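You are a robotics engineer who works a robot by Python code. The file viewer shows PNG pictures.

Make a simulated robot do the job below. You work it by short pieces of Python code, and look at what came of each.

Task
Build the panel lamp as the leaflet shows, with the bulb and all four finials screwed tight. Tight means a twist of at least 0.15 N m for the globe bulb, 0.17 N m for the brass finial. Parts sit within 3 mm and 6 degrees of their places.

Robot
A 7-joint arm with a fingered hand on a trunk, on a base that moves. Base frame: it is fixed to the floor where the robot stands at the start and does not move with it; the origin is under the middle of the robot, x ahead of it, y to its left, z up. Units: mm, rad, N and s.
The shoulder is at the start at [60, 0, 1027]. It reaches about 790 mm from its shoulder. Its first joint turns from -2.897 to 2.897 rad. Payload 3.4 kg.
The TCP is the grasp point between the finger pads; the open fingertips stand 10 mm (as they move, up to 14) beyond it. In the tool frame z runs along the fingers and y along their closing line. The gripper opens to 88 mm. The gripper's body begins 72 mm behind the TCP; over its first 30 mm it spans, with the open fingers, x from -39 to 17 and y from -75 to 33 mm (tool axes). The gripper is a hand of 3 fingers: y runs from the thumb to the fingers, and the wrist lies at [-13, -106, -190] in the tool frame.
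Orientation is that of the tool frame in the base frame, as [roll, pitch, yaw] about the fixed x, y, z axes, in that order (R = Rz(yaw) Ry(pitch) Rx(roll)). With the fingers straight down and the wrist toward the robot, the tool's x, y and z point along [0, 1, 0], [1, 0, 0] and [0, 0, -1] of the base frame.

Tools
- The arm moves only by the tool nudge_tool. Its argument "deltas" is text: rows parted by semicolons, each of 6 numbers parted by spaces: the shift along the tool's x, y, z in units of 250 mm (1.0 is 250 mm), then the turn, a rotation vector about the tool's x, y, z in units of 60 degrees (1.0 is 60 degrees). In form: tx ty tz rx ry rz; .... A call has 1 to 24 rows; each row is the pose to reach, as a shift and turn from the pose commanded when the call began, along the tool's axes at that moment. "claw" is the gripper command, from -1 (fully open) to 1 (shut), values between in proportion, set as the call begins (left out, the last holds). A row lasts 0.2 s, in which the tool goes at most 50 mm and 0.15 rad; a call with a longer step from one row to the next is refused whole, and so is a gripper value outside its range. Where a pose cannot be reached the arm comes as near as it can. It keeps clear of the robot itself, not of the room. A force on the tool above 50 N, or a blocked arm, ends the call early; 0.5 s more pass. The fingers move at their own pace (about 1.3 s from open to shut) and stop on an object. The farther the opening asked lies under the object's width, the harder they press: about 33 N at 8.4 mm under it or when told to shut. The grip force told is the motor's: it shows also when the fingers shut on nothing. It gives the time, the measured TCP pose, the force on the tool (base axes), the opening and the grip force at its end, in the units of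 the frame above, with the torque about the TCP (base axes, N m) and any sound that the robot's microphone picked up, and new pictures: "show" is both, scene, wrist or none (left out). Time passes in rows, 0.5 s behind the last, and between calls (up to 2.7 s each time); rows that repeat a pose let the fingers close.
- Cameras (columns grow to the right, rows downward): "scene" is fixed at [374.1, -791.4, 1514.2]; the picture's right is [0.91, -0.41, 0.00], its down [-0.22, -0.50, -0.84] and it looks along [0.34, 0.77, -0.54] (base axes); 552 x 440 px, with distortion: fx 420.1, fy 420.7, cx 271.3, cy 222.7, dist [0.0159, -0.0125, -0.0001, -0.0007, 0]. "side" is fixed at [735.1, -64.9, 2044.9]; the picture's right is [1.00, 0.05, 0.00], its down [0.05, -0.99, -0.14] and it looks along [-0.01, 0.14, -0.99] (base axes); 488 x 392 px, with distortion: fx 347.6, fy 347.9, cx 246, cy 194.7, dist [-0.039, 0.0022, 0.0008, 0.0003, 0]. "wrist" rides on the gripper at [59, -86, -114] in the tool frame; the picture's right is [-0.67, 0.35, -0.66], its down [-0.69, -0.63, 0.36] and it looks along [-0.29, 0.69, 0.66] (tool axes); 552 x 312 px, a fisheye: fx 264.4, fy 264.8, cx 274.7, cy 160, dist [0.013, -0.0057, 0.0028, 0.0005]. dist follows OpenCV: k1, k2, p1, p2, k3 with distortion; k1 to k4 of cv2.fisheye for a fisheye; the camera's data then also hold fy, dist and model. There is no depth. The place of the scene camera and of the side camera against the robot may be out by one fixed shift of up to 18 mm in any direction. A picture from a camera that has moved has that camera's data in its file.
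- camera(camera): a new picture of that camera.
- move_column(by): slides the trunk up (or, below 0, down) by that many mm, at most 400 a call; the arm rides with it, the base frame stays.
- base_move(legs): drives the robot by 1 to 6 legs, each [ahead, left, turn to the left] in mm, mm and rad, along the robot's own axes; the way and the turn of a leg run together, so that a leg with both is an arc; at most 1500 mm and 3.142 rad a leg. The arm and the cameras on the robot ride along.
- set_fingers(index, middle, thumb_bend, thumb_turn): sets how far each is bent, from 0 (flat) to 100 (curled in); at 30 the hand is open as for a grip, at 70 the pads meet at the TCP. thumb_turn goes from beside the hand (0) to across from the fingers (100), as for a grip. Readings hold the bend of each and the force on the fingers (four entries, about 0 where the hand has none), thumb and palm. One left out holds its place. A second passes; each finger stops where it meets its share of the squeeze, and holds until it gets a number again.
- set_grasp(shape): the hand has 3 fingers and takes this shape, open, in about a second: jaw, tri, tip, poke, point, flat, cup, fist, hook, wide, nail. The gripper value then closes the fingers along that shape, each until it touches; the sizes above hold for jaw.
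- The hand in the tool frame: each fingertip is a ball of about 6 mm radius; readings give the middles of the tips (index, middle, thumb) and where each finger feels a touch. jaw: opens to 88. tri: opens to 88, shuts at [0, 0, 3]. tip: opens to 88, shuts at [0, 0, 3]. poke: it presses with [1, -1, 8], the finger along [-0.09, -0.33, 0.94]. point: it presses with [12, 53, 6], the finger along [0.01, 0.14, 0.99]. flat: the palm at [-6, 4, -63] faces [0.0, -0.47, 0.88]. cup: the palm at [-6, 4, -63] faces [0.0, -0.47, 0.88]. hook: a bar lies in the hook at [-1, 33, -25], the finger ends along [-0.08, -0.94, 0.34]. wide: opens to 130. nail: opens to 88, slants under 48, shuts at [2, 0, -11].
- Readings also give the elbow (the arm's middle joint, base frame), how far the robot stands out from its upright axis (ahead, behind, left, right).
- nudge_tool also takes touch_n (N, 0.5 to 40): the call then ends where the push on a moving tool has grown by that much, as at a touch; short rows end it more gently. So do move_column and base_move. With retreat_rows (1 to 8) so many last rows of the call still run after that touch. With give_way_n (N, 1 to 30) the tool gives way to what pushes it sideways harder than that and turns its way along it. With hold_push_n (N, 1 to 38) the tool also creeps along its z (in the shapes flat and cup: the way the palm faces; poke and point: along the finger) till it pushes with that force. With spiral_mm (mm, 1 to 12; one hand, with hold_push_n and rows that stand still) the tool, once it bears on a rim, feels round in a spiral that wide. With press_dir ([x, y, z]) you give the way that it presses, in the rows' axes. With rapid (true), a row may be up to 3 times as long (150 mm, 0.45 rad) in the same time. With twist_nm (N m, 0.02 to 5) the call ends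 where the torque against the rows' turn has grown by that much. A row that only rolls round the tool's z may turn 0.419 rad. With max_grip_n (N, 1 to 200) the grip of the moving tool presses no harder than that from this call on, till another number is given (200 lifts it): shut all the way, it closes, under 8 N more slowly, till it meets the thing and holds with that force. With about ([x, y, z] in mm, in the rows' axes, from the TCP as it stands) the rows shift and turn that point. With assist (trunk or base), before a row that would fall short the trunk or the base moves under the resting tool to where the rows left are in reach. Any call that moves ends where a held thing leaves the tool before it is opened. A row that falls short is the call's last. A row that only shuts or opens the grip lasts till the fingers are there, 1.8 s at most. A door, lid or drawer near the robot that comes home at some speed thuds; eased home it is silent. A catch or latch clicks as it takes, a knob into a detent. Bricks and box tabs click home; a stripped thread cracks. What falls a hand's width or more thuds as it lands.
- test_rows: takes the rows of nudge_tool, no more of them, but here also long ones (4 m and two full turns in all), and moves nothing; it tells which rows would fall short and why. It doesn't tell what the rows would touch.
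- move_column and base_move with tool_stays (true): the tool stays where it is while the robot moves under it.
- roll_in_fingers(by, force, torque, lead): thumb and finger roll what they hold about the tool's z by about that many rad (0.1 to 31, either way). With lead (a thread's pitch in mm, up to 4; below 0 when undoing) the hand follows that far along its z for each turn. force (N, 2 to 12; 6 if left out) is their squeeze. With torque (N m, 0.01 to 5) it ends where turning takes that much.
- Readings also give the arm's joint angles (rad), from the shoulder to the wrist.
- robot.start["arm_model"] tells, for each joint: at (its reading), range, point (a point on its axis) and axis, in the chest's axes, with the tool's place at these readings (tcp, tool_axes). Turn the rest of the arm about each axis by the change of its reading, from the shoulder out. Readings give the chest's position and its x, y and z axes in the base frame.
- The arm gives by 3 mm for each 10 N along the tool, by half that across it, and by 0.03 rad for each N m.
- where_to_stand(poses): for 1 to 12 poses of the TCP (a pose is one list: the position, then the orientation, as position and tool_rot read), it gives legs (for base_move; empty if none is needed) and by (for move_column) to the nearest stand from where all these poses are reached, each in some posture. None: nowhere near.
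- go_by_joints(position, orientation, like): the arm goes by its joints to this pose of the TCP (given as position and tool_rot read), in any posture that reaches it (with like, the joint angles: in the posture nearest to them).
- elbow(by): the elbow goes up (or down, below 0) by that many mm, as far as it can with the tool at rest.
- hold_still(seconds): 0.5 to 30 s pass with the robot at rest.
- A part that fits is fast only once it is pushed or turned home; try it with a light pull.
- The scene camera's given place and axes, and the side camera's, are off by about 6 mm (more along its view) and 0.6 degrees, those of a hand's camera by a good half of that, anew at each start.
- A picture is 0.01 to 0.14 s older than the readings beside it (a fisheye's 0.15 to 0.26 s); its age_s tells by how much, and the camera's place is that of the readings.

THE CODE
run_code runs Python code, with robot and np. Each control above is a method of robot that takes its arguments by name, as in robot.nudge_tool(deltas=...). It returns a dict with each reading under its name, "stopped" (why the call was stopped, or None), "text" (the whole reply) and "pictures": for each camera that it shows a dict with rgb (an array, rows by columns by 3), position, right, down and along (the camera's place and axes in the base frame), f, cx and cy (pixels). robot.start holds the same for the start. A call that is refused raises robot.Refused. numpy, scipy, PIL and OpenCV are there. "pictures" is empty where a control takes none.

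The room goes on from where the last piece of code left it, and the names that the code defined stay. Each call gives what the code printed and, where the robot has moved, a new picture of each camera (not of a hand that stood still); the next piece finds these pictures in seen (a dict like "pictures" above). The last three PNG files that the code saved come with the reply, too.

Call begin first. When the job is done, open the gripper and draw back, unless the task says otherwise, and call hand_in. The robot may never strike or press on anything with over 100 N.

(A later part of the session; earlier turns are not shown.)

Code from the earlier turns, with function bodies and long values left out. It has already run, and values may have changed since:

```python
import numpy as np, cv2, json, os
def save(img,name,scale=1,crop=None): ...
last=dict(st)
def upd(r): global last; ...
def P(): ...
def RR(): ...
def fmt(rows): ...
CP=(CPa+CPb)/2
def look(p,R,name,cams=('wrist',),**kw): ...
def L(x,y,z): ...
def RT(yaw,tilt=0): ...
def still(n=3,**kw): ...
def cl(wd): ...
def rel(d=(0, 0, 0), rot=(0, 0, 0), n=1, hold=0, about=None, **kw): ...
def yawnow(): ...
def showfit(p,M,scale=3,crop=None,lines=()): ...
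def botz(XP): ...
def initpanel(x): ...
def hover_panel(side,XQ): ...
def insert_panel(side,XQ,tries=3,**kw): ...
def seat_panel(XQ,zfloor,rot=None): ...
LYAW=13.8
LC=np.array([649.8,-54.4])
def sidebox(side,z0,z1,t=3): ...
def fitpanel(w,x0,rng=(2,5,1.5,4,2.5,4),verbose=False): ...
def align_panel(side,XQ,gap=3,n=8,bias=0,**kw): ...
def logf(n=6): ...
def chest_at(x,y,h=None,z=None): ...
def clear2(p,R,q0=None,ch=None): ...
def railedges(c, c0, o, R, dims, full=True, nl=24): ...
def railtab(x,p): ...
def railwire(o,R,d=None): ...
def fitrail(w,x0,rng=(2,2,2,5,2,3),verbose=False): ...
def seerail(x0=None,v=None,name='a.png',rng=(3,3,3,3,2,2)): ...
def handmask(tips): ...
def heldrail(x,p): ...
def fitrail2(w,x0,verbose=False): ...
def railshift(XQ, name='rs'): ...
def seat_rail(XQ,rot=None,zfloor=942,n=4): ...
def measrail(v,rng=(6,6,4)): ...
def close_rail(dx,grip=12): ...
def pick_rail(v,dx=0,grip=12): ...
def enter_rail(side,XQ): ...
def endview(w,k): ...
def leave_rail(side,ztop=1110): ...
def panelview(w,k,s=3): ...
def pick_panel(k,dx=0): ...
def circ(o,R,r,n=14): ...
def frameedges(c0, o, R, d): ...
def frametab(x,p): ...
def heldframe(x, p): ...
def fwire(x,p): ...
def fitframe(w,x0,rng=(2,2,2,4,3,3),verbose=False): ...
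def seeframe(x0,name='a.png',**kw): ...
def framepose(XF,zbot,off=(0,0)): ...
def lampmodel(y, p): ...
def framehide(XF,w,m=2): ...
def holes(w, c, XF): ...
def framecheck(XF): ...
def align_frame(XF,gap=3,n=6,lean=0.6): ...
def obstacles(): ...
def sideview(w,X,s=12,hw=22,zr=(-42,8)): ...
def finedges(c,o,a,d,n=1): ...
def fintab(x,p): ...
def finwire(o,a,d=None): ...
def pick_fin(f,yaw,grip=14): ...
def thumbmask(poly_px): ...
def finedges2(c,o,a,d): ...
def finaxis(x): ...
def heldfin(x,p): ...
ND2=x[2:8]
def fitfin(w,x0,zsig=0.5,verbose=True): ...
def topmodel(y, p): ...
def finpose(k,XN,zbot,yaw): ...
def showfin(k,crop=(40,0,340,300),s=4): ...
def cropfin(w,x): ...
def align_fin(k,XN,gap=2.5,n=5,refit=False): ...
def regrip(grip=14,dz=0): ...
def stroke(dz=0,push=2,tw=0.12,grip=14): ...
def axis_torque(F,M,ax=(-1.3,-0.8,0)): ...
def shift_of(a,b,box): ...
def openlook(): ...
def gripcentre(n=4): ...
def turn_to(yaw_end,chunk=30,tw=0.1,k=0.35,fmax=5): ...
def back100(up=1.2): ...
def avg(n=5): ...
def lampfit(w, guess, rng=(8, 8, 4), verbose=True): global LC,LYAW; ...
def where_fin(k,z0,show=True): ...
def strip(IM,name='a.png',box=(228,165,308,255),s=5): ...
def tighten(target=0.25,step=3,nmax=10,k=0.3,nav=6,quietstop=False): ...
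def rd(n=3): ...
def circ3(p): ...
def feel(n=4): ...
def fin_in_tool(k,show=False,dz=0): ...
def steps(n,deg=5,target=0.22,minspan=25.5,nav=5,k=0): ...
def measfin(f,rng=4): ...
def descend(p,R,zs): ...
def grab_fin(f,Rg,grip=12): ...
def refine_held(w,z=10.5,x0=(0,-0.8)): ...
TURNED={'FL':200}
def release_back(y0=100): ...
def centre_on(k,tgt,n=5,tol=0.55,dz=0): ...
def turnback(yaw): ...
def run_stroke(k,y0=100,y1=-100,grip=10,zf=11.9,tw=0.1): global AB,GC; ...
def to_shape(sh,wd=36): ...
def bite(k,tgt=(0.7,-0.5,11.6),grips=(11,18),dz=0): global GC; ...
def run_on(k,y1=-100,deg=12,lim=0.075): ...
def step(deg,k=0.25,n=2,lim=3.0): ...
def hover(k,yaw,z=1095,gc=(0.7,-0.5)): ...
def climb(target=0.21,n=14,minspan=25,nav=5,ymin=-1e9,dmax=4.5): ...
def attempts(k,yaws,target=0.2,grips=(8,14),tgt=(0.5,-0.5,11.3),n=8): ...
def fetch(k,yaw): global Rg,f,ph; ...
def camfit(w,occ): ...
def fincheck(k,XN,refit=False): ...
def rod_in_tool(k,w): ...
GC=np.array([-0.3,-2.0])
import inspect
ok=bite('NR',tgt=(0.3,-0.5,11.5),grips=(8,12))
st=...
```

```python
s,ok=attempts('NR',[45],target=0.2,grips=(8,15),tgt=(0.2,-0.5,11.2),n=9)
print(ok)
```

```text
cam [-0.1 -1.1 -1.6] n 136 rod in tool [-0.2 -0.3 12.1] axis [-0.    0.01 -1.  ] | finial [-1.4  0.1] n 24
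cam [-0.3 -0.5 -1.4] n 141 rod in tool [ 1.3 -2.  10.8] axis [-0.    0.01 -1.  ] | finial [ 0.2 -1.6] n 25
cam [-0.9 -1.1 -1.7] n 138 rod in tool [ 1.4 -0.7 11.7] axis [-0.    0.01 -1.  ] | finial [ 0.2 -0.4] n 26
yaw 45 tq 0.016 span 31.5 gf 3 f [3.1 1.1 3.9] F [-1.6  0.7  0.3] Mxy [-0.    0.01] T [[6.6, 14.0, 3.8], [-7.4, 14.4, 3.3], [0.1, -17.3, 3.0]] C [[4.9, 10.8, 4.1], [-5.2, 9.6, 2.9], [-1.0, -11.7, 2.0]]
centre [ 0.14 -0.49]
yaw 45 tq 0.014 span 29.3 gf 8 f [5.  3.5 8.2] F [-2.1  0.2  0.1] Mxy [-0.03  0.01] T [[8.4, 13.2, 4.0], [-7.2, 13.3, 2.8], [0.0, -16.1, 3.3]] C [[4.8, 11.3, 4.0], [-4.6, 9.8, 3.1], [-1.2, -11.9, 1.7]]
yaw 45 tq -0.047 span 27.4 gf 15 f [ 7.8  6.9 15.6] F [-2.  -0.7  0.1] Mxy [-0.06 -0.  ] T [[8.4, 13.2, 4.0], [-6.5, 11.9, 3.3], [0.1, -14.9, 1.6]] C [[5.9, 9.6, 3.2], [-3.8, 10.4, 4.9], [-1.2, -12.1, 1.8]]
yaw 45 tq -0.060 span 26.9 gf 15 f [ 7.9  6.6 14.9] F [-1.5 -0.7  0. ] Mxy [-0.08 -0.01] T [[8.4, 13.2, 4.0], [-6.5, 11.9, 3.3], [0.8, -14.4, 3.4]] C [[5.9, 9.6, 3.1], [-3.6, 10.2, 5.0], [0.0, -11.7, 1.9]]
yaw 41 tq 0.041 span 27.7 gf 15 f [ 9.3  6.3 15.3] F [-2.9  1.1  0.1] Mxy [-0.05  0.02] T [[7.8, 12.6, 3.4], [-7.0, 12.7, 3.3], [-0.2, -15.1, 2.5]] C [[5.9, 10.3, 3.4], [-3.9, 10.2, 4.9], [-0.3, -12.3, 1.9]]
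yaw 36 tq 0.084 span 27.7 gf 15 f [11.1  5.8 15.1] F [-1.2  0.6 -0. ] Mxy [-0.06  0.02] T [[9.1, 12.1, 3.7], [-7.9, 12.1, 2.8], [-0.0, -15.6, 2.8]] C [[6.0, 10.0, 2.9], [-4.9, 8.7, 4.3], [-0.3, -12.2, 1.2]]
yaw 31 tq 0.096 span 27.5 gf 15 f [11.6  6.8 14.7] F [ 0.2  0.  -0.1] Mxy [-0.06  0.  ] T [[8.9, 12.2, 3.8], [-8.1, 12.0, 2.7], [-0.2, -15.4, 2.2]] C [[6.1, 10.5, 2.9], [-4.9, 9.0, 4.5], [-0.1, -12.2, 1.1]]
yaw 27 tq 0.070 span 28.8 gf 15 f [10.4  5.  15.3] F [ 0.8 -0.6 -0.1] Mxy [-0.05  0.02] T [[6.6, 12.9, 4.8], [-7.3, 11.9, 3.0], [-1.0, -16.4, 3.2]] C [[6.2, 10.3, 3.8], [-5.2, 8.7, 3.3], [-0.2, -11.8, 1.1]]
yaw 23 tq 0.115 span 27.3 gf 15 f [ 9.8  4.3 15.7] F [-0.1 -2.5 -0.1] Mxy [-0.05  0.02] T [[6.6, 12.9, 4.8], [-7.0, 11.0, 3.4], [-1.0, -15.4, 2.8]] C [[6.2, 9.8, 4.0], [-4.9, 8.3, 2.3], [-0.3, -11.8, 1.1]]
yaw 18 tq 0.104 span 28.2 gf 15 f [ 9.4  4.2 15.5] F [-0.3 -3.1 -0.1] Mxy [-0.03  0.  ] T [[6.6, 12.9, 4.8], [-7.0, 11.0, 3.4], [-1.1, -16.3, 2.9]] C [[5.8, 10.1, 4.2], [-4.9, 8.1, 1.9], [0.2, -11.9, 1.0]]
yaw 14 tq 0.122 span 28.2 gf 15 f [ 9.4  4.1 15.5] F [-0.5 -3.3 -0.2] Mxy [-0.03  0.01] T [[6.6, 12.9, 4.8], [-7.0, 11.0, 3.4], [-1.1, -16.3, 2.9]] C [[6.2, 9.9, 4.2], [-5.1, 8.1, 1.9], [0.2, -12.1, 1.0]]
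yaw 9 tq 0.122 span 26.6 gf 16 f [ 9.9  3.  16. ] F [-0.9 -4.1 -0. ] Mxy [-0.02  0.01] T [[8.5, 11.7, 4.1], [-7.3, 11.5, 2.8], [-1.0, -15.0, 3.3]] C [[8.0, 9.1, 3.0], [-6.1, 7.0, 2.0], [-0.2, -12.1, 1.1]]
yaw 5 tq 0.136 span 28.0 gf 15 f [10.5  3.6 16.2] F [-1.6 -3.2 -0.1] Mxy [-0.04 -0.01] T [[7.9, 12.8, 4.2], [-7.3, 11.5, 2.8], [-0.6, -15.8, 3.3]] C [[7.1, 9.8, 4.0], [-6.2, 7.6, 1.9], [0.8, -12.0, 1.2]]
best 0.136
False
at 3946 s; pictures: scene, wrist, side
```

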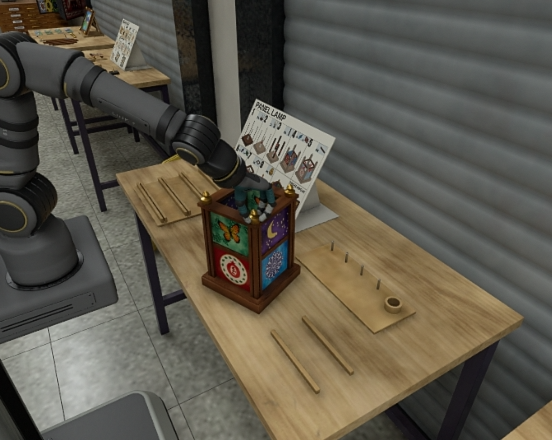

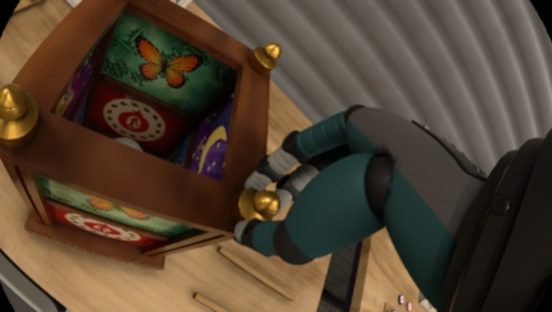

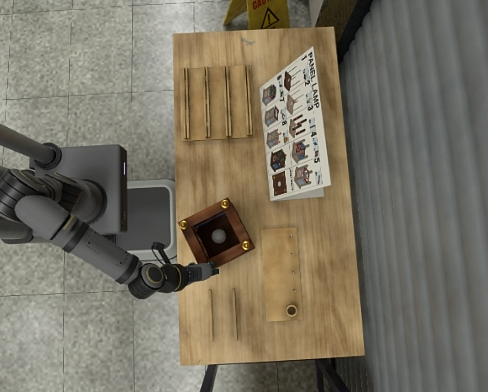

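```python
s,ok=attempts('NR',[45],target=0.2,grips=(8,15),tgt=(0.2,-0.5,11.2),n=9)
print(ok)
```

```text
cam [-1.2 -0.7 -2. ] n 138 rod in tool [ 2.1  0.7 12.4] axis [ 0.  0. -1.] | finial [0.9 0.8] n 24
cam [-0.6 -0.6 -0.8] n 138 rod in tool [ 1.1 -1.1 11.1] axis [ 0.  0. -1.] | finial [-0.2 -0.6] n 26
yaw 45 tq -0.019 span 27.7 gf 3 f [3.7 1.  2.5] F [1.2 1.3 0.7] Mxy [-0.01  0.02] T [[7.5, 10.1, 3.5], [-6.9, 11.1, 3.2], [0.4, -17.1, 1.9]] C [[6.0, 8.3, 3.7], [-4.3, 8.0, 4.8], [1.1, -14.2, 1.9]]
centre [ 0.3 -2.4]
yaw 45 tq -0.016 span 27.9 gf 6 f [4.5 1.6 4.5] F [1.2 0.9 0.5] Mxy [-0.03  0.05] T [[7.9, 10.7, 3.9], [-6.9, 11.1, 3.2], [0.5, -17.0, 1.8]] C [[7.0, 8.0, 3.8], [-4.0, 7.9, 6.9], [1.0, -13.2, 1.9]]
yaw 45 tq -0.034 span 26.1 gf 15 f [8.2 3.5 9.8] F [1.7 1.  0.2] Mxy [-0.03 -0.01] T [[8.5, 9.4, 3.3], [-7.0, 10.1, 2.8], [0.0, -16.4, 1.2]] C [[7.4, 8.0, 3.4], [-4.9, 7.7, 8.1], [1.2, -12.6, 1.2]]
yaw 45 tq -0.007 span 26.3 gf 11 f [ 9.4  3.3 10.7] F [1.4 0.8 0.2] Mxy [-0.06  0.02] T [[8.2, 9.8, 4.6], [-6.7, 10.0, 3.9], [0.0, -16.4, 1.2]] C [[6.8, 8.1, 4.1], [-4.0, 7.9, 7.8], [1.0, -13.0, 1.8]]
yaw 41 tq 0.026 span 26.5 gf 11 f [ 9.9  3.7 11.2] F [1.2 0.7 0.5] Mxy [-0.05 -0.01] T [[6.8, 9.4, 4.5], [-7.2, 11.3, 4.1], [-0.1, -16.2, 2.0]] C [[6.9, 7.9, 3.0], [-4.1, 8.1, 8.1], [0.6, -12.9, 1.8]]
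yaw 36 tq 0.004 span 26.1 gf 15 f [10.6  5.2 13.4] F [-1.   3.3  0. ] Mxy [-0.07 -0.01] T [[7.9, 9.3, 3.3], [-8.0, 10.8, 3.8], [1.0, -16.0, 2.4]] C [[7.2, 7.1, 2.9], [-4.7, 8.5, 7.4], [-0.2, -13.0, 1.0]]
yaw 32 tq 0.020 span 25.9 gf 15 f [ 9.9  5.8 13. ] F [-1.2  3.8 -0.1] Mxy [-0.06 -0.02] T [[8.3, 8.2, 2.9], [-7.4, 10.4, 4.3], [-0.9, -16.6, 2.8]] C [[7.1, 6.8, 2.9], [-5.0, 9.0, 6.9], [-0.9, -12.8, 1.5]]
yaw 27 tq 0.051 span 16.3 gf 15 f [ 4.7  8.7 11.8] F [-4.9  6.   0.2] Mxy [-0.06  0.03] T [[7.3, -0.4, 0.8], [-7.7, 10.6, 4.0], [1.4, -11.2, 1.7]] C [[4.2, -0.0, 5.7], [-4.8, 10.1, 9.0], [0.0, -9.9, 3.8]]
best 0.051
False
at 3981 s; pictures: scene, wrist, side
```

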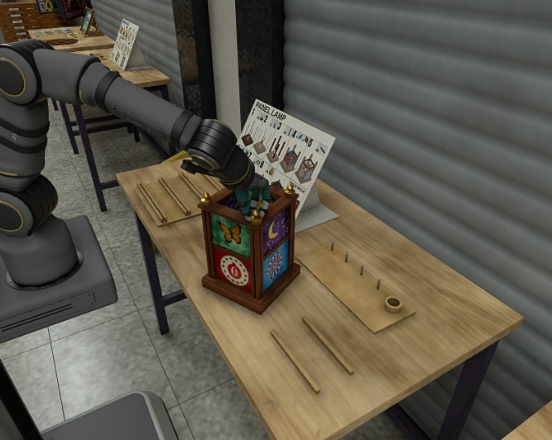

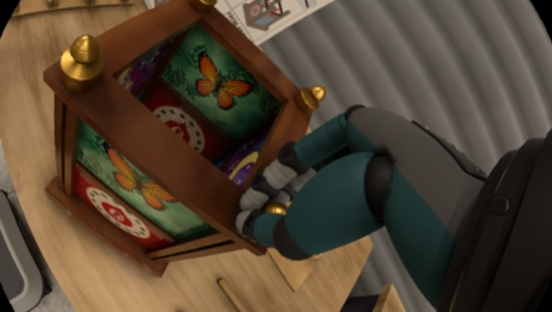

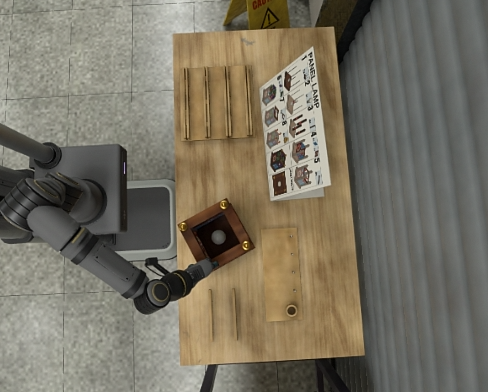

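```python
still(5,claw=cl(40)); print(last['force'],last['fingertips'])
rel([0,0,45],n=5,hold=1)
```

```text
[0.6, -0.4, 0.4] [[7.1, 25.6, 3.4], [-7.6, 25.8, 3.3], [0.7, -27.8, 1.9]]
t=3985 pos [631.1, -138.4, 1108.8] F [-0.2, -0.2, 0.6] M [0.0, -0.02, 0.0] w 40.9 gf 0.0 stop=None  
at 3985 s; pictures: scene, wrist, side
```

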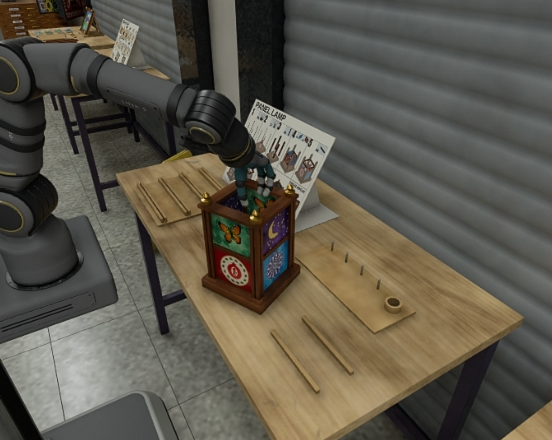

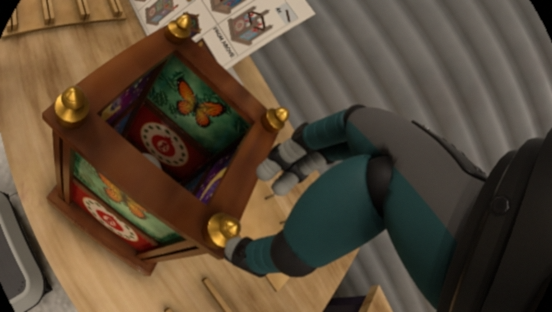

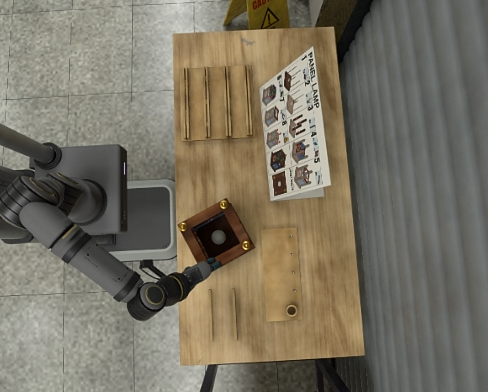

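```python
rel([0,0,30],n=3)
Rv=RT(LYAW,25); w=look(L(-10,10,1262)-Rv@CP,Rv,'top_nr')
old=(LC.copy(),LYAW)
w,M=lampfit(w,[*LC,LYAW],(8,8,5))
print(old)
save(showfit(w,M,3,(100,0,460,312)),'a.png')
```

```text
t=3986 pos [631.3, -141.4, 1137.7] F [0.3, 0.3, 0.7] M [0.0, -0.03, 0.01] w 40.9 gf 0.1 stop=None  
t=3987 pos [687.9, -79.3, 1127.7] F [-0.2, -1.1, -0.1] M [-0.02, 0.01, 0.02] w 40.8 gf 0.0 stop=None err [-0.1  1.7  0.2] 0.005
top_nr [0.291, 0.583, -0.161, 0.974, 0.246, 1.456, -0.852]
fit [ 0.73 -3.35  1.9   0.97] +- [0.05 0.05 0.06 0.11] n 141 med 0.08 px
lamp [652.53 -54.71] 31.93889298829815 dz 0.9702473140500776
(array([651.8 , -51.36]), np.float64(30.03769425349693))
at 3988 s; pictures: scene, wrist, side, a.png
```

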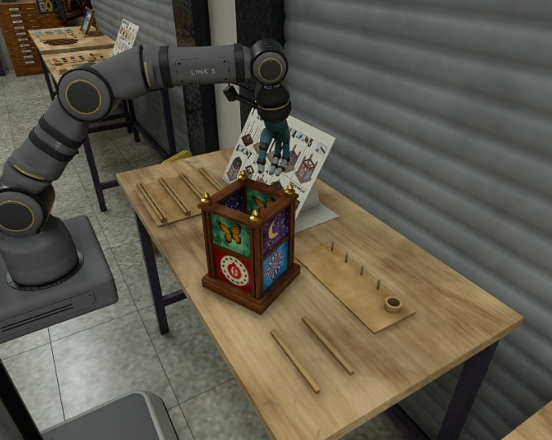

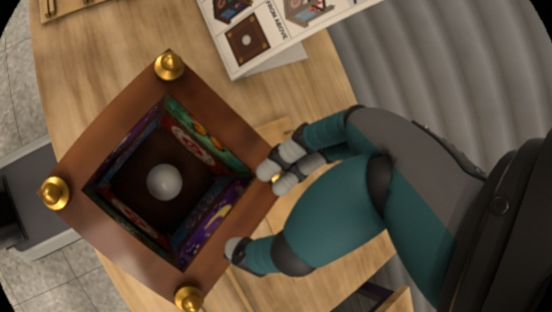

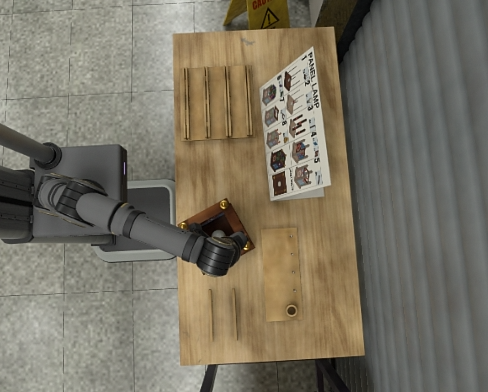

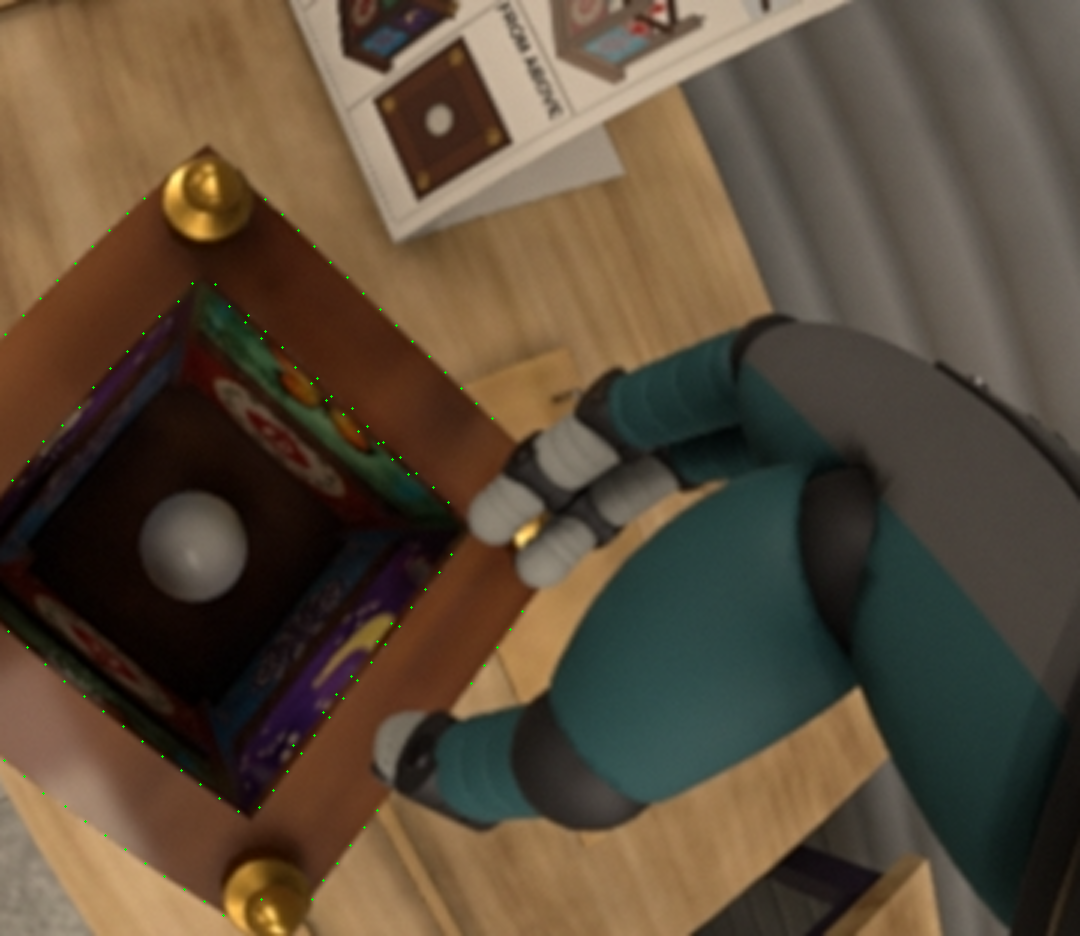

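```python
def bite2(k,tgt=(0.2,-0.5,11.0),grips=(8,15),tries=4):
    global GC
    tgt=list(tgt)
    for t in range(tries):
        centre_on(k,list(tgt),tol=0.5)
        still(14,claw=1,max_grip_n=3); s=feel(5); c=0.5*(circ3(s['C'])[0]+circ3(s['T'])[0]); print('centre',c)
        GC=np.array([0.5*(c[0]+tgt[0]+0.3),c[1]])
        good=s['span']>29.3 and np.nanmax(s['C'][:,2])<5.5 and np.linalg.norm(s['F'])<3.5
        if good:
            for g in grips:
                still(5,claw=1,max_grip_n=g); s=feel(4)
                if s['span']<26.7 or np.linalg.norm(s['F'])>4.5 or np.nanmax(s['C'][:,2])>6: good=False; break
        if good: return True
        print('poor bite'); still(4,claw=cl(36)); tgt[2]=max(10.4,tgt[2]-0.3)
    return False
def climb2(target=0.2,n=10,nav=5,dmax=4.5):
    s=feel(3); best=s['tq']
    for i in range(n):
        deg=float(np.clip((target+0.005-s['tq'])/0.014,2.5,dmax))
        r=step(deg,k=0.12); s=feel(nav); best=max(best,s['tq'])
        if s['tq']>=target:
            s2=feel(8)
            if s2['tq']>=target-0.005: print('tight %.3f'%s2['tq']); return s2,True
        if r['stopped'] or s['span']<25.8 or np.linalg.norm(s['F'])>5 or np.nanmax(s['C'][:,2])>6.5: print('weak'); break
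        if s['tq']<best-0.05: print('slip'); break
    print('best %.3f'%best); return s,False
still(3,claw=cl(36))
hover('NR',42)
r=rel([0,0,1072-P()[2]],n=5,touch_n=2.5,hold=1)
ok=bite2('NR')
print(ok)
```

```text
[0.677, 0.347, -0.089, 1.508, 0.71, 1.236, -1.604]
t=3992 pos [632.3, -144.6, 1072.0] F [-0.2, -0.1, -0.4] M [0.01, -0.03, 0.05] w 36.3 gf 0.1 stop=None  
cam [ 1.2 -2.1 -1. ] n 145 rod in tool [ 1.4 -0.4 20.8] axis [ 0. -0. -1.] | finial [-0.4 -0. ] n 36
cam [ 2.1 -2.3 -1.4] n 143 rod in tool [ 2.4 -0.5 11. ] axis [ 0. -0. -1.] | finial [0.3 0.1] n 24
cam [ 2.1 -2.3 -1.5] n 143 rod in tool [ 2.4 -0.6 10.9] axis [ 0. -0. -1.] | finial [0.3 0. ] n 24
cam [ 1.7 -1.8 -0.7] n 144 rod in tool [ 2.3 -1.3 11.4] axis [ 0. -0. -1.] | finial [ 0.5 -0.8] n 30
yaw 42 tq 0.021 span 29.8 gf 3 f [2.3 1.1 2.8] F [ 0.1  0.5 -0.2] Mxy [0.04 0.01] T [[7.1, 13.1, 2.4], [-7.1, 12.0, 3.0], [0.4, -17.2, 3.4]] C [[4.9, 9.0, 3.1], [-6.1, 8.1, 2.7], [0.6, -13.2, 2.9]]
centre [ 0.63 -1.54]
yaw 42 tq 0.014 span 29.7 gf 6 f [3.2 2.5 5.5] F [ 0.4 -0.4 -0. ] Mxy [-0.    0.02] T [[8.5, 13.0, 3.8], [-7.1, 12.0, 3.0], [0.7, -17.2, 1.5]] C [[5.8, 9.0, 3.4], [-5.7, 8.2, 3.0], [0.9, -13.0, 1.9]]
yaw 42 tq 0.040 span 28.5 gf 15 f [ 6.8  4.8 11.2] F [ 1.5 -1.   0.1] Mxy [-0.02  0.  ] T [[7.9, 12.9, 4.9], [-7.5, 10.9, 3.0], [0.3, -16.6, 1.6]] C [[6.3, 8.9, 3.5], [-6.4, 7.2, 2.4], [1.2, -13.6, 1.9]]
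True
at 4010 s; pictures: scene, wrist, side
```

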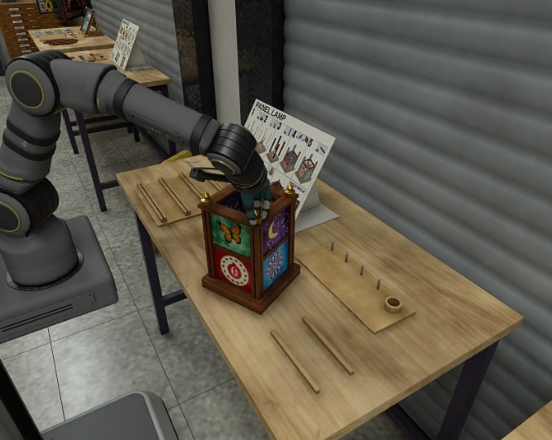

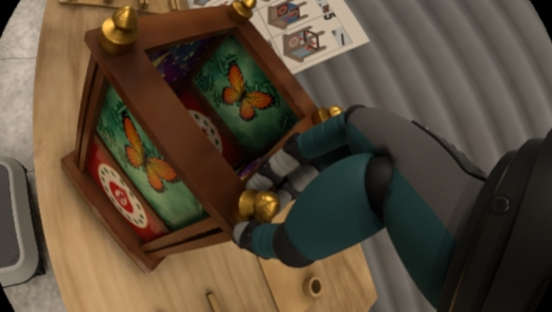

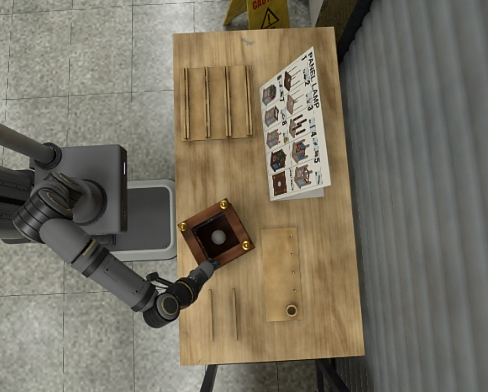

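```python
s,ok=climb2(0.2,n=10)
print(ok)
```

```text
yaw 42 tq 0.043 span 26.6 gf 15 f [ 8.2  5.6 14.1] F [ 1.1 -1.7  0. ] Mxy [-0.01 -0.02] T [[7.9, 12.9, 4.9], [-8.3, 10.0, 2.1], [0.1, -15.2, 1.2]] C [[7.2, 8.8, 4.0], [-5.9, 8.3, 3.0], [0.9, -12.7, 2.1]]
yaw 37 tq 0.068 span 27.5 gf 15 f [10.9  6.9 14.7] F [ 1.1 -0.7  0.8] Mxy [-0.05  0.  ] T [[7.9, 12.9, 4.9], [-8.3, 10.0, 2.1], [0.7, -16.0, 1.9]] C [[6.9, 8.7, 4.7], [-5.2, 8.1, 4.9], [0.9, -13.1, 1.8]]
yaw 33 tq 0.070 span 27.8 gf 15 f [10.7  7.6 14.1] F [0.8 0.5 0.8] Mxy [-0.06  0.01] T [[7.6, 10.9, 4.4], [-8.0, 11.0, 3.5], [0.0, -16.9, 2.0]] C [[7.1, 8.8, 3.9], [-5.0, 7.7, 5.0], [-0.0, -12.8, 1.8]]
yaw 28 tq 0.102 span 27.8 gf 15 f [11.3  7.7 14.2] F [0.7 0.3 0.1] Mxy [-0.04 -0.01] T [[7.6, 10.9, 4.4], [-7.5, 11.5, 3.4], [-0.9, -16.6, 1.2]] C [[5.8, 8.3, 2.6], [-4.3, 9.0, 5.2], [-1.0, -12.8, 2.3]]
yaw 24 tq 0.136 span 28.3 gf 16 f [12.4  9.2 14.4] F [ 1.1 -0.1  0.5] Mxy [-0.07  0.01] T [[8.2, 11.0, 3.9], [-6.4, 11.8, 3.0], [0.4, -16.9, 1.7]] C [[6.5, 7.6, 2.8], [-3.7, 9.3, 5.0], [0.8, -12.9, 1.1]]
yaw 19 tq 0.024 span 20.1 gf 15 f [ 4.3  7.7 13.2] F [-2.5  5.2  0. ] Mxy [-0.09 -0.01] T [[8.1, 6.0, 2.3], [-7.9, 9.7, 4.7], [5.5, -12.3, 2.3]] C [[5.0, 5.8, 6.9], [-5.3, 7.9, 9.0], [4.1, -12.0, 3.3]]
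weak
best 0.136
False
at 4028 s; pictures: scene, wrist, side
```

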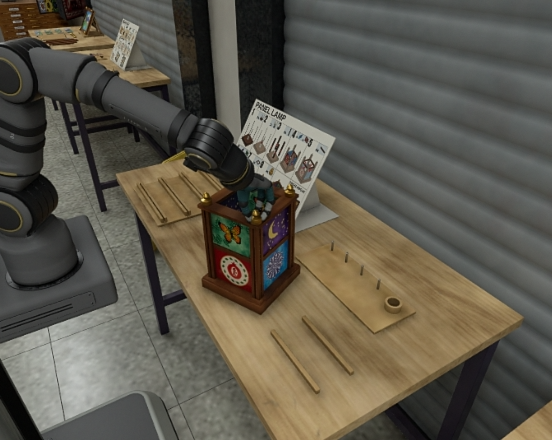

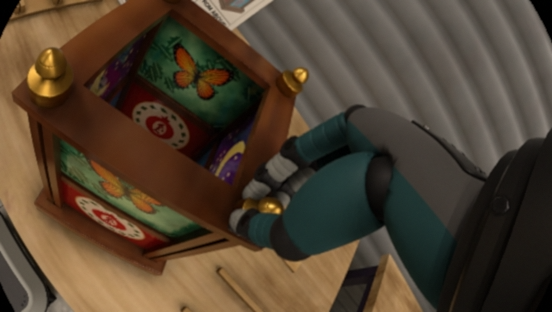

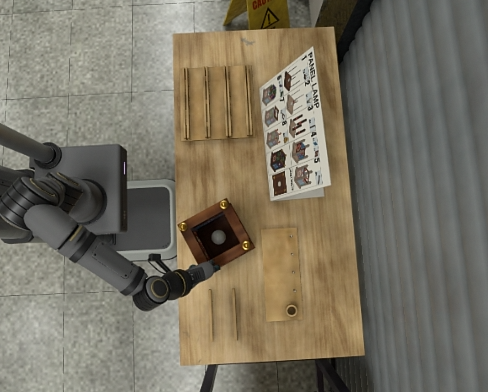

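```python
still(5,claw=cl(36)); print(last['force'],last['fingertips'])
x,p,a=fin_in_tool('NR',show=True); print(x,p,P(),yawnow())
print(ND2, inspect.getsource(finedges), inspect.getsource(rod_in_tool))
```

```text
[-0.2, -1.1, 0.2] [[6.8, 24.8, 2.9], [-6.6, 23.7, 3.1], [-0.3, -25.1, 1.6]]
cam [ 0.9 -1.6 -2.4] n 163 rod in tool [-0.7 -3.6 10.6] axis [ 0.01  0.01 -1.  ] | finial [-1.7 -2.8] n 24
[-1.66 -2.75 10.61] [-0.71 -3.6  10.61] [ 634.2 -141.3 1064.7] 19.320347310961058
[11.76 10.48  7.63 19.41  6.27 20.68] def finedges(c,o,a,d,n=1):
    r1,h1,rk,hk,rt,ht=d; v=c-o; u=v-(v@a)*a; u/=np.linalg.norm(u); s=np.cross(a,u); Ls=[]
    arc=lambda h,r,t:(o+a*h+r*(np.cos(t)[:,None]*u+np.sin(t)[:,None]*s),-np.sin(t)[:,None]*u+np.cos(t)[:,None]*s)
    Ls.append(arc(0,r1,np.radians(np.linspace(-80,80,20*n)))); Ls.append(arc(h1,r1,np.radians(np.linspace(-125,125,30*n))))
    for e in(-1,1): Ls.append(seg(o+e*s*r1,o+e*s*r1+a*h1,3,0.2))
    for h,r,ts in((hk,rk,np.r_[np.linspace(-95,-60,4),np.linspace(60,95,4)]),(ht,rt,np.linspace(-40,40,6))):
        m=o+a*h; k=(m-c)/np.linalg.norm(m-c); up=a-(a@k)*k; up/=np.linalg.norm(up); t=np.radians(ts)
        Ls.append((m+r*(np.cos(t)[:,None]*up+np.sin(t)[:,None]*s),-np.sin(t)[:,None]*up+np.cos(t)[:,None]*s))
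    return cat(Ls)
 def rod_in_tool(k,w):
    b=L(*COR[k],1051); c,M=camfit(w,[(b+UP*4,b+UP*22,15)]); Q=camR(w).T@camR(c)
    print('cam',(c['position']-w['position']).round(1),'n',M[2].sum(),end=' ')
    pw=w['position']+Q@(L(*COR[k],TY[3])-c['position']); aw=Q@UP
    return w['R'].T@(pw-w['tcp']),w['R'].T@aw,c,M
at 4031 s; pictures: scene, wrist, side, a.png
```

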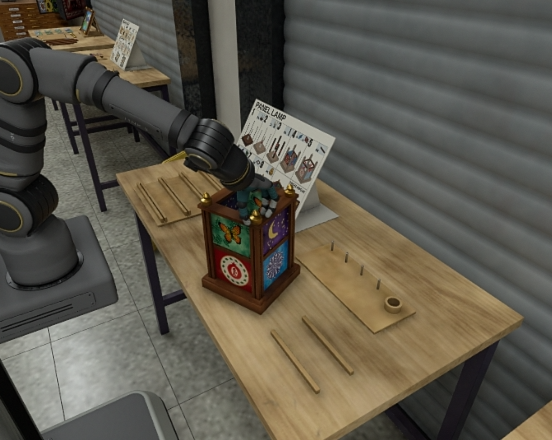

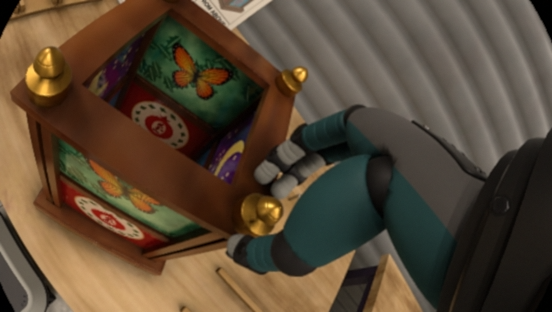

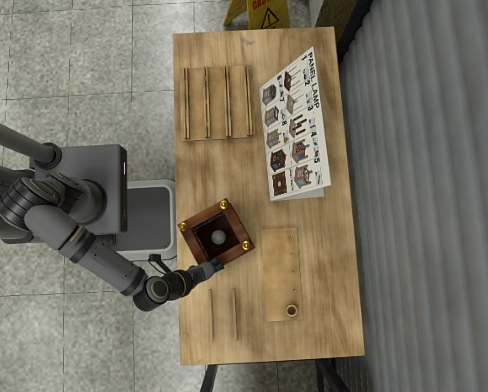

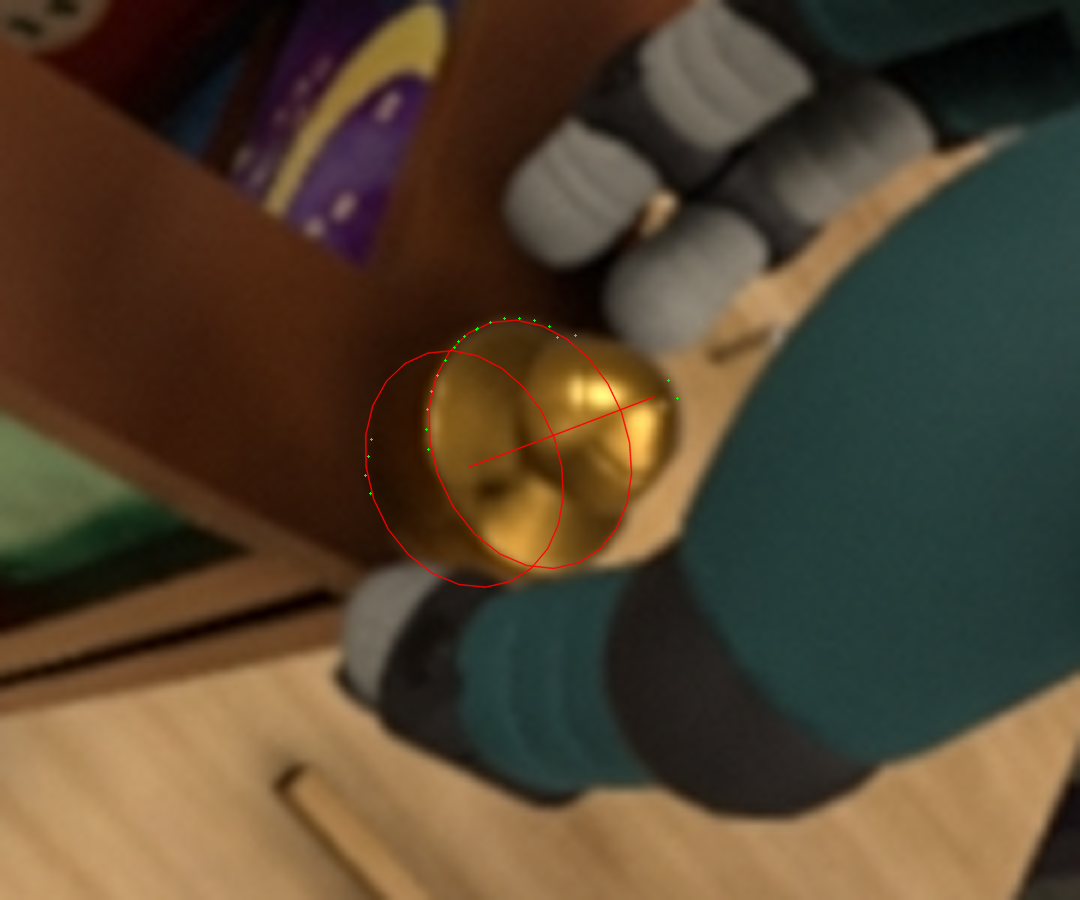

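```python
def bite3(k,tgt=(0.5,-0.5,11.9),grips=(8,15),tries=3):
    global GC
    tgt=list(tgt)
    for t in range(tries):
        centre_on(k,list(tgt),tol=0.5)
        still(14,claw=1,max_grip_n=3); s=feel(5); c=0.5*(circ3(s['C'])[0]+circ3(s['T'])[0]); print('centre',c)
        GC=np.array([0.5*(c[0]+tgt[0]+0.3),c[1]])
        good=s['span']>28.8 and np.nanmax(s['C'][:,2])<4.8 and np.linalg.norm(s['F'])<3.5
        if good:
            for g in grips:
                still(5,claw=1,max_grip_n=g); s=feel(4)
                if s['span']<26.5 or np.linalg.norm(s['F'])>4.5 or np.nanmax(s['C'][:,2])>4.8: good=False; break
        if good: return True
        print('poor bite'); still(4,claw=cl(36))
        if np.nanmax(s['C'][:,2])>4.8: tgt[2]+=0.3
    return False
def climb3(target=0.2,n=10,nav=5,dmax=4.0,czmax=5.2):
    s=feel(3); best=s['tq']
    for i in range(n):
        deg=float(np.clip((target+0.005-s['tq'])/0.014,2.5,dmax))
        r=step(deg,k=0.0); s=feel(nav); best=max(best,s['tq']); print('      Ftool',(RR().T@s['F']).round(1))
        if s['tq']>=target:
            s2=feel(8)
            if s2['tq']>=target-0.005: print('tight %.3f'%s2['tq']); return s2,True
        if r['stopped'] or s['span']<25.8 or np.linalg.norm(s['F'])>5 or np.nanmax(s['C'][:,2])>czmax: print('weak'); break
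        if s['tq']<best-0.05: print('slip'); break
    print('best %.3f'%best); return s,False
rel([0,0,1.5],n=1,hold=1)
turnback(45)
ok=bite3('NR')
print(ok)
if ok:
    s,ok=climb3(0.2,n=11)
    if not ok and s['span']<25.8: still(4,claw=cl(36))
```

```text
t=4032 pos [634.1, -144.6, 1065.9] F [1.2, -0.2, -1.0] M [0.0, 0.0, -0.01] w 37.2 gf 0.0 stop=None  
cam [ 0.4 -1.7 -0.1] n 140 rod in tool [ 1.6 -0.8 12.6] axis [-0. -0. -1.] | finial [ 0.  -0.4] n 30
cam [ 1.  -2.1 -0.9] n 141 rod in tool [ 2.2 -1.  12.2] axis [-0. -0. -1.] | finial [ 0.7 -0.5] n 26
yaw 45 tq 0.020 span 31.7 gf 3 f [2.7 0.6 3. ] F [0.5 0.  0.1] Mxy [0.02 0.01] T [[7.7, 13.4, 3.0], [-7.6, 13.4, 3.2], [0.7, -18.3, 1.9]] C [[5.7, 8.9, 1.9], [-5.2, 8.0, 0.9], [1.1, -12.9, 1.9]]
centre [ 0.6  -1.52]
yaw 45 tq 0.002 span 29.4 gf 8 f [5.4 2.2 7.4] F [ 0.3 -0.3 -0.1] Mxy [-0.02  0.01] T [[8.1, 12.1, 4.0], [-7.1, 12.9, 3.4], [0.0, -16.9, 2.4]] C [[6.3, 8.6, 2.6], [-5.1, 8.2, 2.3], [1.3, -12.8, 1.8]]
yaw 45 tq -0.009 span 27.8 gf 15 f [10.   5.3 14.2] F [ 1.5 -0.2  0. ] Mxy [-0.05  0.02] T [[8.0, 11.5, 3.5], [-6.8, 10.6, 3.3], [-0.5, -16.7, 2.6]] C [[7.0, 9.1, 2.7], [-5.7, 7.2, 2.6], [1.0, -12.8, 2.4]]
True
yaw 45 tq -0.015 span 28.3 gf 15 f [10.6  5.6 14.4] F [ 2.  -0.5  0.1] Mxy [-0.03 -0.  ] T [[7.8, 11.7, 3.8], [-6.3, 10.9, 3.5], [0.2, -17.0, 2.2]] C [[6.7, 9.3, 2.9], [-4.8, 6.5, 2.8], [0.7, -13.3, 2.7]]
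yaw 41 tq 0.112 span 28.1 gf 15 f [12.7  5.7 16. ] F [0.6 0.3 0.7] Mxy [-0.01  0.01] T [[7.0, 11.2, 3.3], [-6.3, 10.9, 3.5], [0.4, -17.0, 2.4]] C [[5.9, 8.8, 3.1], [-5.2, 7.2, 3.0], [0.7, -13.9, 1.8]]
      Ftool [-0.2  0.6 -0.7]
yaw 37 tq 0.047 span 27.3 gf 11 f [ 9.7  4.9 12. ] F [-0.1  1.6  0.3] Mxy [-0.03 -0.01] T [[7.5, 10.9, 3.7], [-6.3, 10.9, 3.5], [1.3, -16.4, 2.9]] C [[5.9, 8.1, 2.6], [-5.9, 7.9, 3.0], [1.1, -14.0, 1.9]]
      Ftool [ 1.3  0.9 -0.3]
slip
best 0.112
at 4056 s; pictures: scene, wrist, side
```

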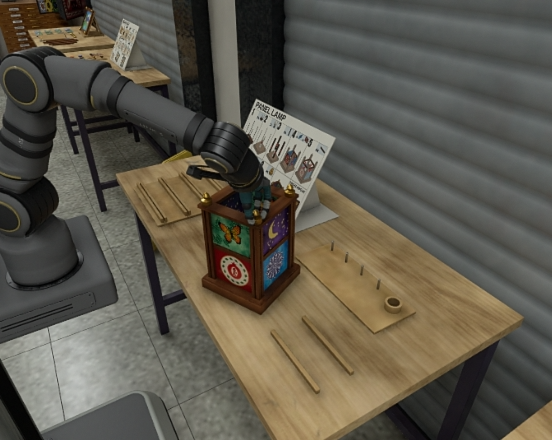

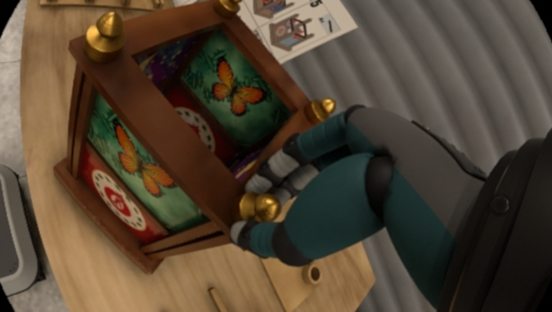

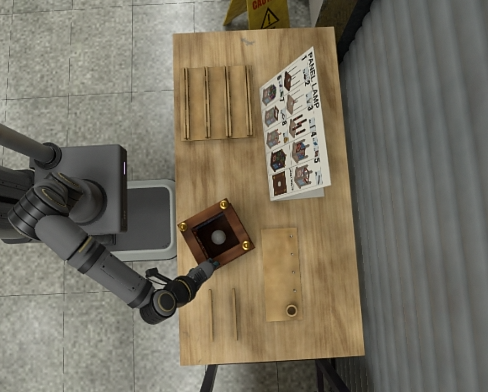

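```python
def step3(deg,fx=-1.0,kx=0.15):
    Ft=RR().T@np.array(last.get('mean force',[0,0,0])); dx=float(np.clip(-kx*(Ft[0]-fx),-0.4,0.4))*(abs(Ft[0]-fx)>1)
    dy=float(np.clip(0.15*Ft[1],-0.4,0.4))*(abs(Ft[1])>2)
    n=2; rows=[[dx/250*j/n,dy/250*j/n,0,0,0,deg/60*j/n] for j in [1,2,2,2]]
    return upd(robot.nudge_tool(deltas=fmt(rows),about=[float(GC[0]),float(GC[1]),8]))
def climb4(target=0.2,n=10,nav=5,dmax=4.0,czmax=5.2):
    s=feel(3); best=s['tq']
    for i in range(n):
        deg=float(np.clip((target+0.005-s['tq'])/0.014,2.5,dmax))
        r=step3(deg); s=feel(nav); best=max(best,s['tq']); print('      Ftool',(RR().T@s['F']).round(1))
        if s['tq']>=target:
            s2=feel(8)
            if s2['tq']>=target-0.005: print('tight %.3f'%s2['tq']); return s2,True
        if r['stopped'] or s['span']<25.8 or np.linalg.norm(s['F'])>5 or np.nanmax(s['C'][:,2])>czmax: print('weak'); break
    print('best %.3f'%best); return s,False
s,ok=climb4(0.2,n=7)
if not ok and s['span']<25.8: still(4,claw=cl(36))
```

```text
yaw 37 tq -0.026 span 27.6 gf 15 f [ 8.5  4.9 12.8] F [-1.2  1.9 -0.1] Mxy [-0.02 -0.  ] T [[7.6, 10.6, 2.9], [-7.3, 11.3, 3.4], [1.1, -16.6, 3.4]] C [[6.0, 8.3, 3.0], [-6.4, 8.1, 3.0], [-0.1, -13.1, 1.9]]
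yaw 33 tq 0.036 span 27.8 gf 15 f [10.3  6.4 15.2] F [-3.4  4.   0.1] Mxy [-0.02  0.01] T [[6.9, 10.4, 2.8], [-7.0, 11.2, 3.7], [0.4, -17.0, 2.7]] C [[6.2, 8.2, 2.9], [-6.0, 8.0, 3.1], [-1.3, -13.0, 1.8]]
      Ftool [ 5.2 -0.7 -0.1]
weak
best 0.036
at 4060 s; pictures: scene, wrist, side
```

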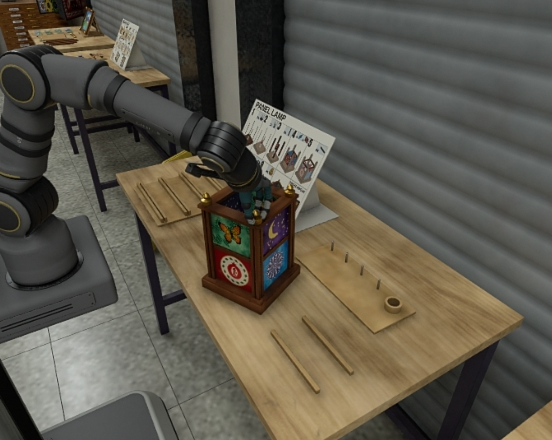

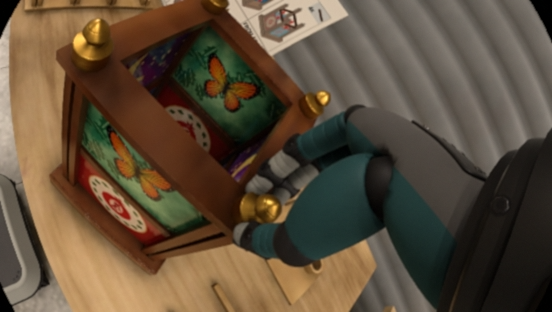

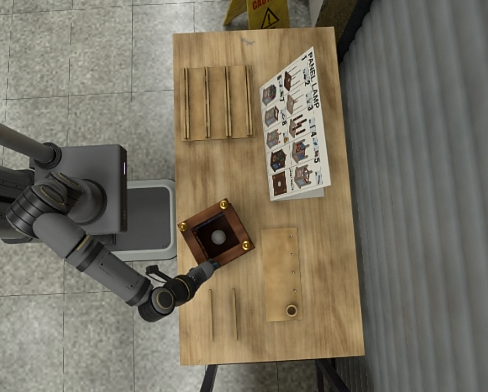

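```python
def climb5(target=0.2,n=14,nav=3,dmax=4.5,czmax=5.4):
    s=feel(2); best=s['tq']
    for i in range(n):
        deg=float(np.clip((target+0.01-s['tq'])/0.012,3,dmax))
        r=step(deg,k=0.12,lim=2.5); s=feel(nav); best=max(best,s['tq']); print('      Ftool',(RR().T@s['F']).round(1))
        if r['stopped'] or s['span']<25.8 or np.linalg.norm(s['F'])>4.8 or np.nanmax(s['C'][:,2])>czmax: print('weak'); break
        if s['tq']>=target:
            s2=feel(8)
            if s2['tq']>=target-0.005: print('tight %.3f'%s2['tq']); return s2,True
        if s['tq']<best-0.07: print('slip'); break
    print('best %.3f'%best); still(4,claw=cl(36)); return s,False
release_back(10)
ok=bite3('NR',tgt=(0.6,-0.5,11.8))
if ok: s,ok=climb5(0.2)
print(ok)
```

```text
cam [ 1.1  0.  -1.2] n 145 rod in tool [ 1.9 -3.2 13. ] axis [ 0.  0. -1.] | finial [ 0.9 -2.1] n 30
cam [ 0.6  0.6 -1.3] n 145 rod in tool [ 0.9 -1.5 11.6] axis [ 0.  0. -1.] | finial [-0.1 -0.5] n 29
cam [ 0.6 -0.4 -0.9] n 148 rod in tool [ 2.  -1.3 11.5] axis [ 0.  0. -1.] | finial [ 1.1 -0.3] n 29
yaw 10 tq 0.002 span 28.7 gf 3 f [2.6 1.  3.1] F [0.5 0.1 0. ] Mxy [-0.04  0.02] T [[7.5, 12.9, 4.5], [-7.8, 11.5, 2.4], [-0.6, -16.5, 3.4]] C [[7.0, 10.0, 3.9], [-5.0, 8.3, 2.0], [0.7, -12.0, 1.1]]
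centre [ 1.76 -0.85]
poor bite
cam [ 0.7 -0.4 -0.9] n 150 rod in tool [ 2.  -1.3 11.5] axis [ 0.  0. -1.] | finial [ 1.1 -0.3] n 29
cam [ 0.6 -0.7 -1.2] n 147 rod in tool [ 2.  -1.3 11.5] axis [ 0.  0. -1.] | finial [ 1.1 -0.3] n 29
yaw 10 tq -0.016 span 29.7 gf 2 f [2.  1.8 3.6] F [ 0.1  0.2 -0.1] Mxy [-0.02  0.01] T [[6.5, 14.5, 2.8], [-7.8, 10.7, 3.7], [-0.2, -17.1, 2.4]] C [[5.9, 9.1, 1.9], [-5.2, 8.0, 1.9], [0.8, -12.7, 0.0]]
centre [ 2.19 -1.3 ]
yaw 10 tq -0.005 span 28.2 gf 8 f [4.5 3.6 7.6] F [ 0.3 -0.4  0.1] Mxy [-0. -0.] T [[7.1, 12.7, 3.3], [-6.7, 11.1, 2.5], [0.0, -16.4, 2.2]] C [[6.0, 10.2, 2.2], [-5.0, 8.3, 2.2], [0.7, -12.9, 0.8]]
yaw 10 tq -0.010 span 28.3 gf 15 f [ 7.8  5.7 13.9] F [ 0.1 -1.6  0.1] Mxy [-0.06  0.01] T [[7.9, 13.4, 2.8], [-8.0, 10.3, 3.0], [0.0, -16.5, 2.8]] C [[7.4, 10.2, 3.0], [-5.8, 7.1, 2.4], [1.0, -12.1, 1.2]]
yaw 10 tq 0.019 span 28.9 gf 15 f [ 8.2  6.  14. ] F [ 0.3 -1.1  0. ] Mxy [-0.04 -0.01] T [[6.9, 14.0, 2.3], [-9.4, 10.8, 3.5], [0.0, -16.5, 2.8]] C [[6.8, 9.7, 2.8], [-5.6, 6.8, 3.0], [1.0, -11.9, 1.1]]
yaw 6 tq 0.077 span 26.3 gf 15 f [ 8.   6.6 14.4] F [ 0.3 -0.1  0.1] Mxy [-0.04 -0.  ] T [[7.8, 11.7, 3.1], [-7.7, 10.0, 3.2], [-0.6, -15.5, 3.5]] C [[7.0, 8.9, 3.2], [-7.0, 7.3, 3.2], [-0.1, -12.9, 0.6]]
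      Ftool [-0.1  0.3 -0.1]
yaw 2 tq 0.104 span 26.9 gf 15 f [ 9.2  6.9 15.9] F [ 0.5 -0.  -0.1] Mxy [-0.08 -0.02] T [[7.5, 11.9, 3.1], [-7.7, 10.0, 3.2], [-0.8, -15.9, 2.7]] C [[6.6, 9.1, 2.6], [-7.1, 7.0, 3.1], [0.4, -12.1, 1.1]]
      Ftool [-0.   0.5  0.1]
yaw -3 tq 0.143 span 27.9 gf 14 f [10.1  6.8 16.3] F [ 0.1 -0.3 -0. ] Mxy [-0.02 -0.02] T [[7.0, 12.4, 3.1], [-7.7, 10.0, 3.2], [-0.4, -16.7, 3.0]] C [[6.2, 8.9, 2.0], [-7.1, 7.2, 3.1], [-0.1, -12.9, 1.6]]
      Ftool [-0.3  0.2  0. ]
yaw -8 tq 0.175 span 27.9 gf 15 f [10.7  6.8 17.3] F [-0.3 -1.3 -0.8] Mxy [-0.02 -0.02] T [[7.0, 12.4, 3.1], [-7.7, 10.0, 3.2], [-0.4, -16.7, 3.0]] C [[5.9, 9.0, 1.8], [-7.1, 7.3, 3.2], [-0.5, -13.1, 2.0]]
      Ftool [-1.3 -0.1  0.7]
yaw -11 tq 0.182 span 27.7 gf 14 f [11.   6.5 17.3] F [-0.  -1.1 -0.2] Mxy [-0.02 -0.03] T [[7.0, 12.4, 3.1], [-7.7, 10.0, 3.2], [-0.4, -16.5, 3.0]] C [[5.9, 9.9, 2.2], [-6.8, 7.1, 3.0], [0.5, -13.3, 1.9]]
      Ftool [-1.1  0.2  0.2]
yaw -14 tq 0.181 span 27.4 gf 14 f [11.3  5.8 17.3] F [-0.4 -1.3 -0.7] Mxy [-0.01 -0.04] T [[7.0, 12.4, 3.1], [-7.7, 10.0, 3.2], [-0.3, -16.2, 2.9]] C [[5.9, 10.3, 1.8], [-7.2, 7.0, 2.9], [0.9, -12.8, 1.8]]
      Ftool [-1.4 -0.1  0.6]
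yaw -17 tq 0.184 span 27.4 gf 16 f [11.6  5.8 17.1] F [-0.5 -1.5 -0.5] Mxy [-0.02 -0.03] T [[7.0, 12.4, 3.1], [-9.4, 10.0, 2.6], [-0.3, -16.2, 2.9]] C [[5.9, 10.2, 2.2], [-6.3, 7.1, 2.7], [0.8, -12.1, 2.2]]
      Ftool [-1.6 -0.1  0.5]
yaw -20 tq 0.180 span 27.8 gf 16 f [11.7  6.3 17.1] F [-0.7 -2.1 -0.4] Mxy [-0.04 -0.02] T [[6.8, 12.9, 2.7], [-9.4, 10.0, 2.6], [-1.2, -16.3, 3.1]] C [[6.2, 9.6, 1.3], [-4.9, 7.9, 5.1], [0.9, -12.1, 1.7]]
      Ftool [-2.2  0.   0.4]
yaw -23 tq 0.157 span 26.0 gf 15 f [13.1  8.  16.5] F [-0.9 -2.8 -0.5] Mxy [-0.02 -0.02] T [[6.8, 12.9, 2.7], [-7.4, 8.6, 3.5], [0.0, -15.2, 2.9]] C [[6.1, 11.0, 2.7], [-4.3, 6.8, 6.1], [0.6, -12.2, 1.6]]
      Ftool [-3.   0.3  0.5]
weak
best 0.184
False
at 4118 s; pictures: scene, wrist, side
```

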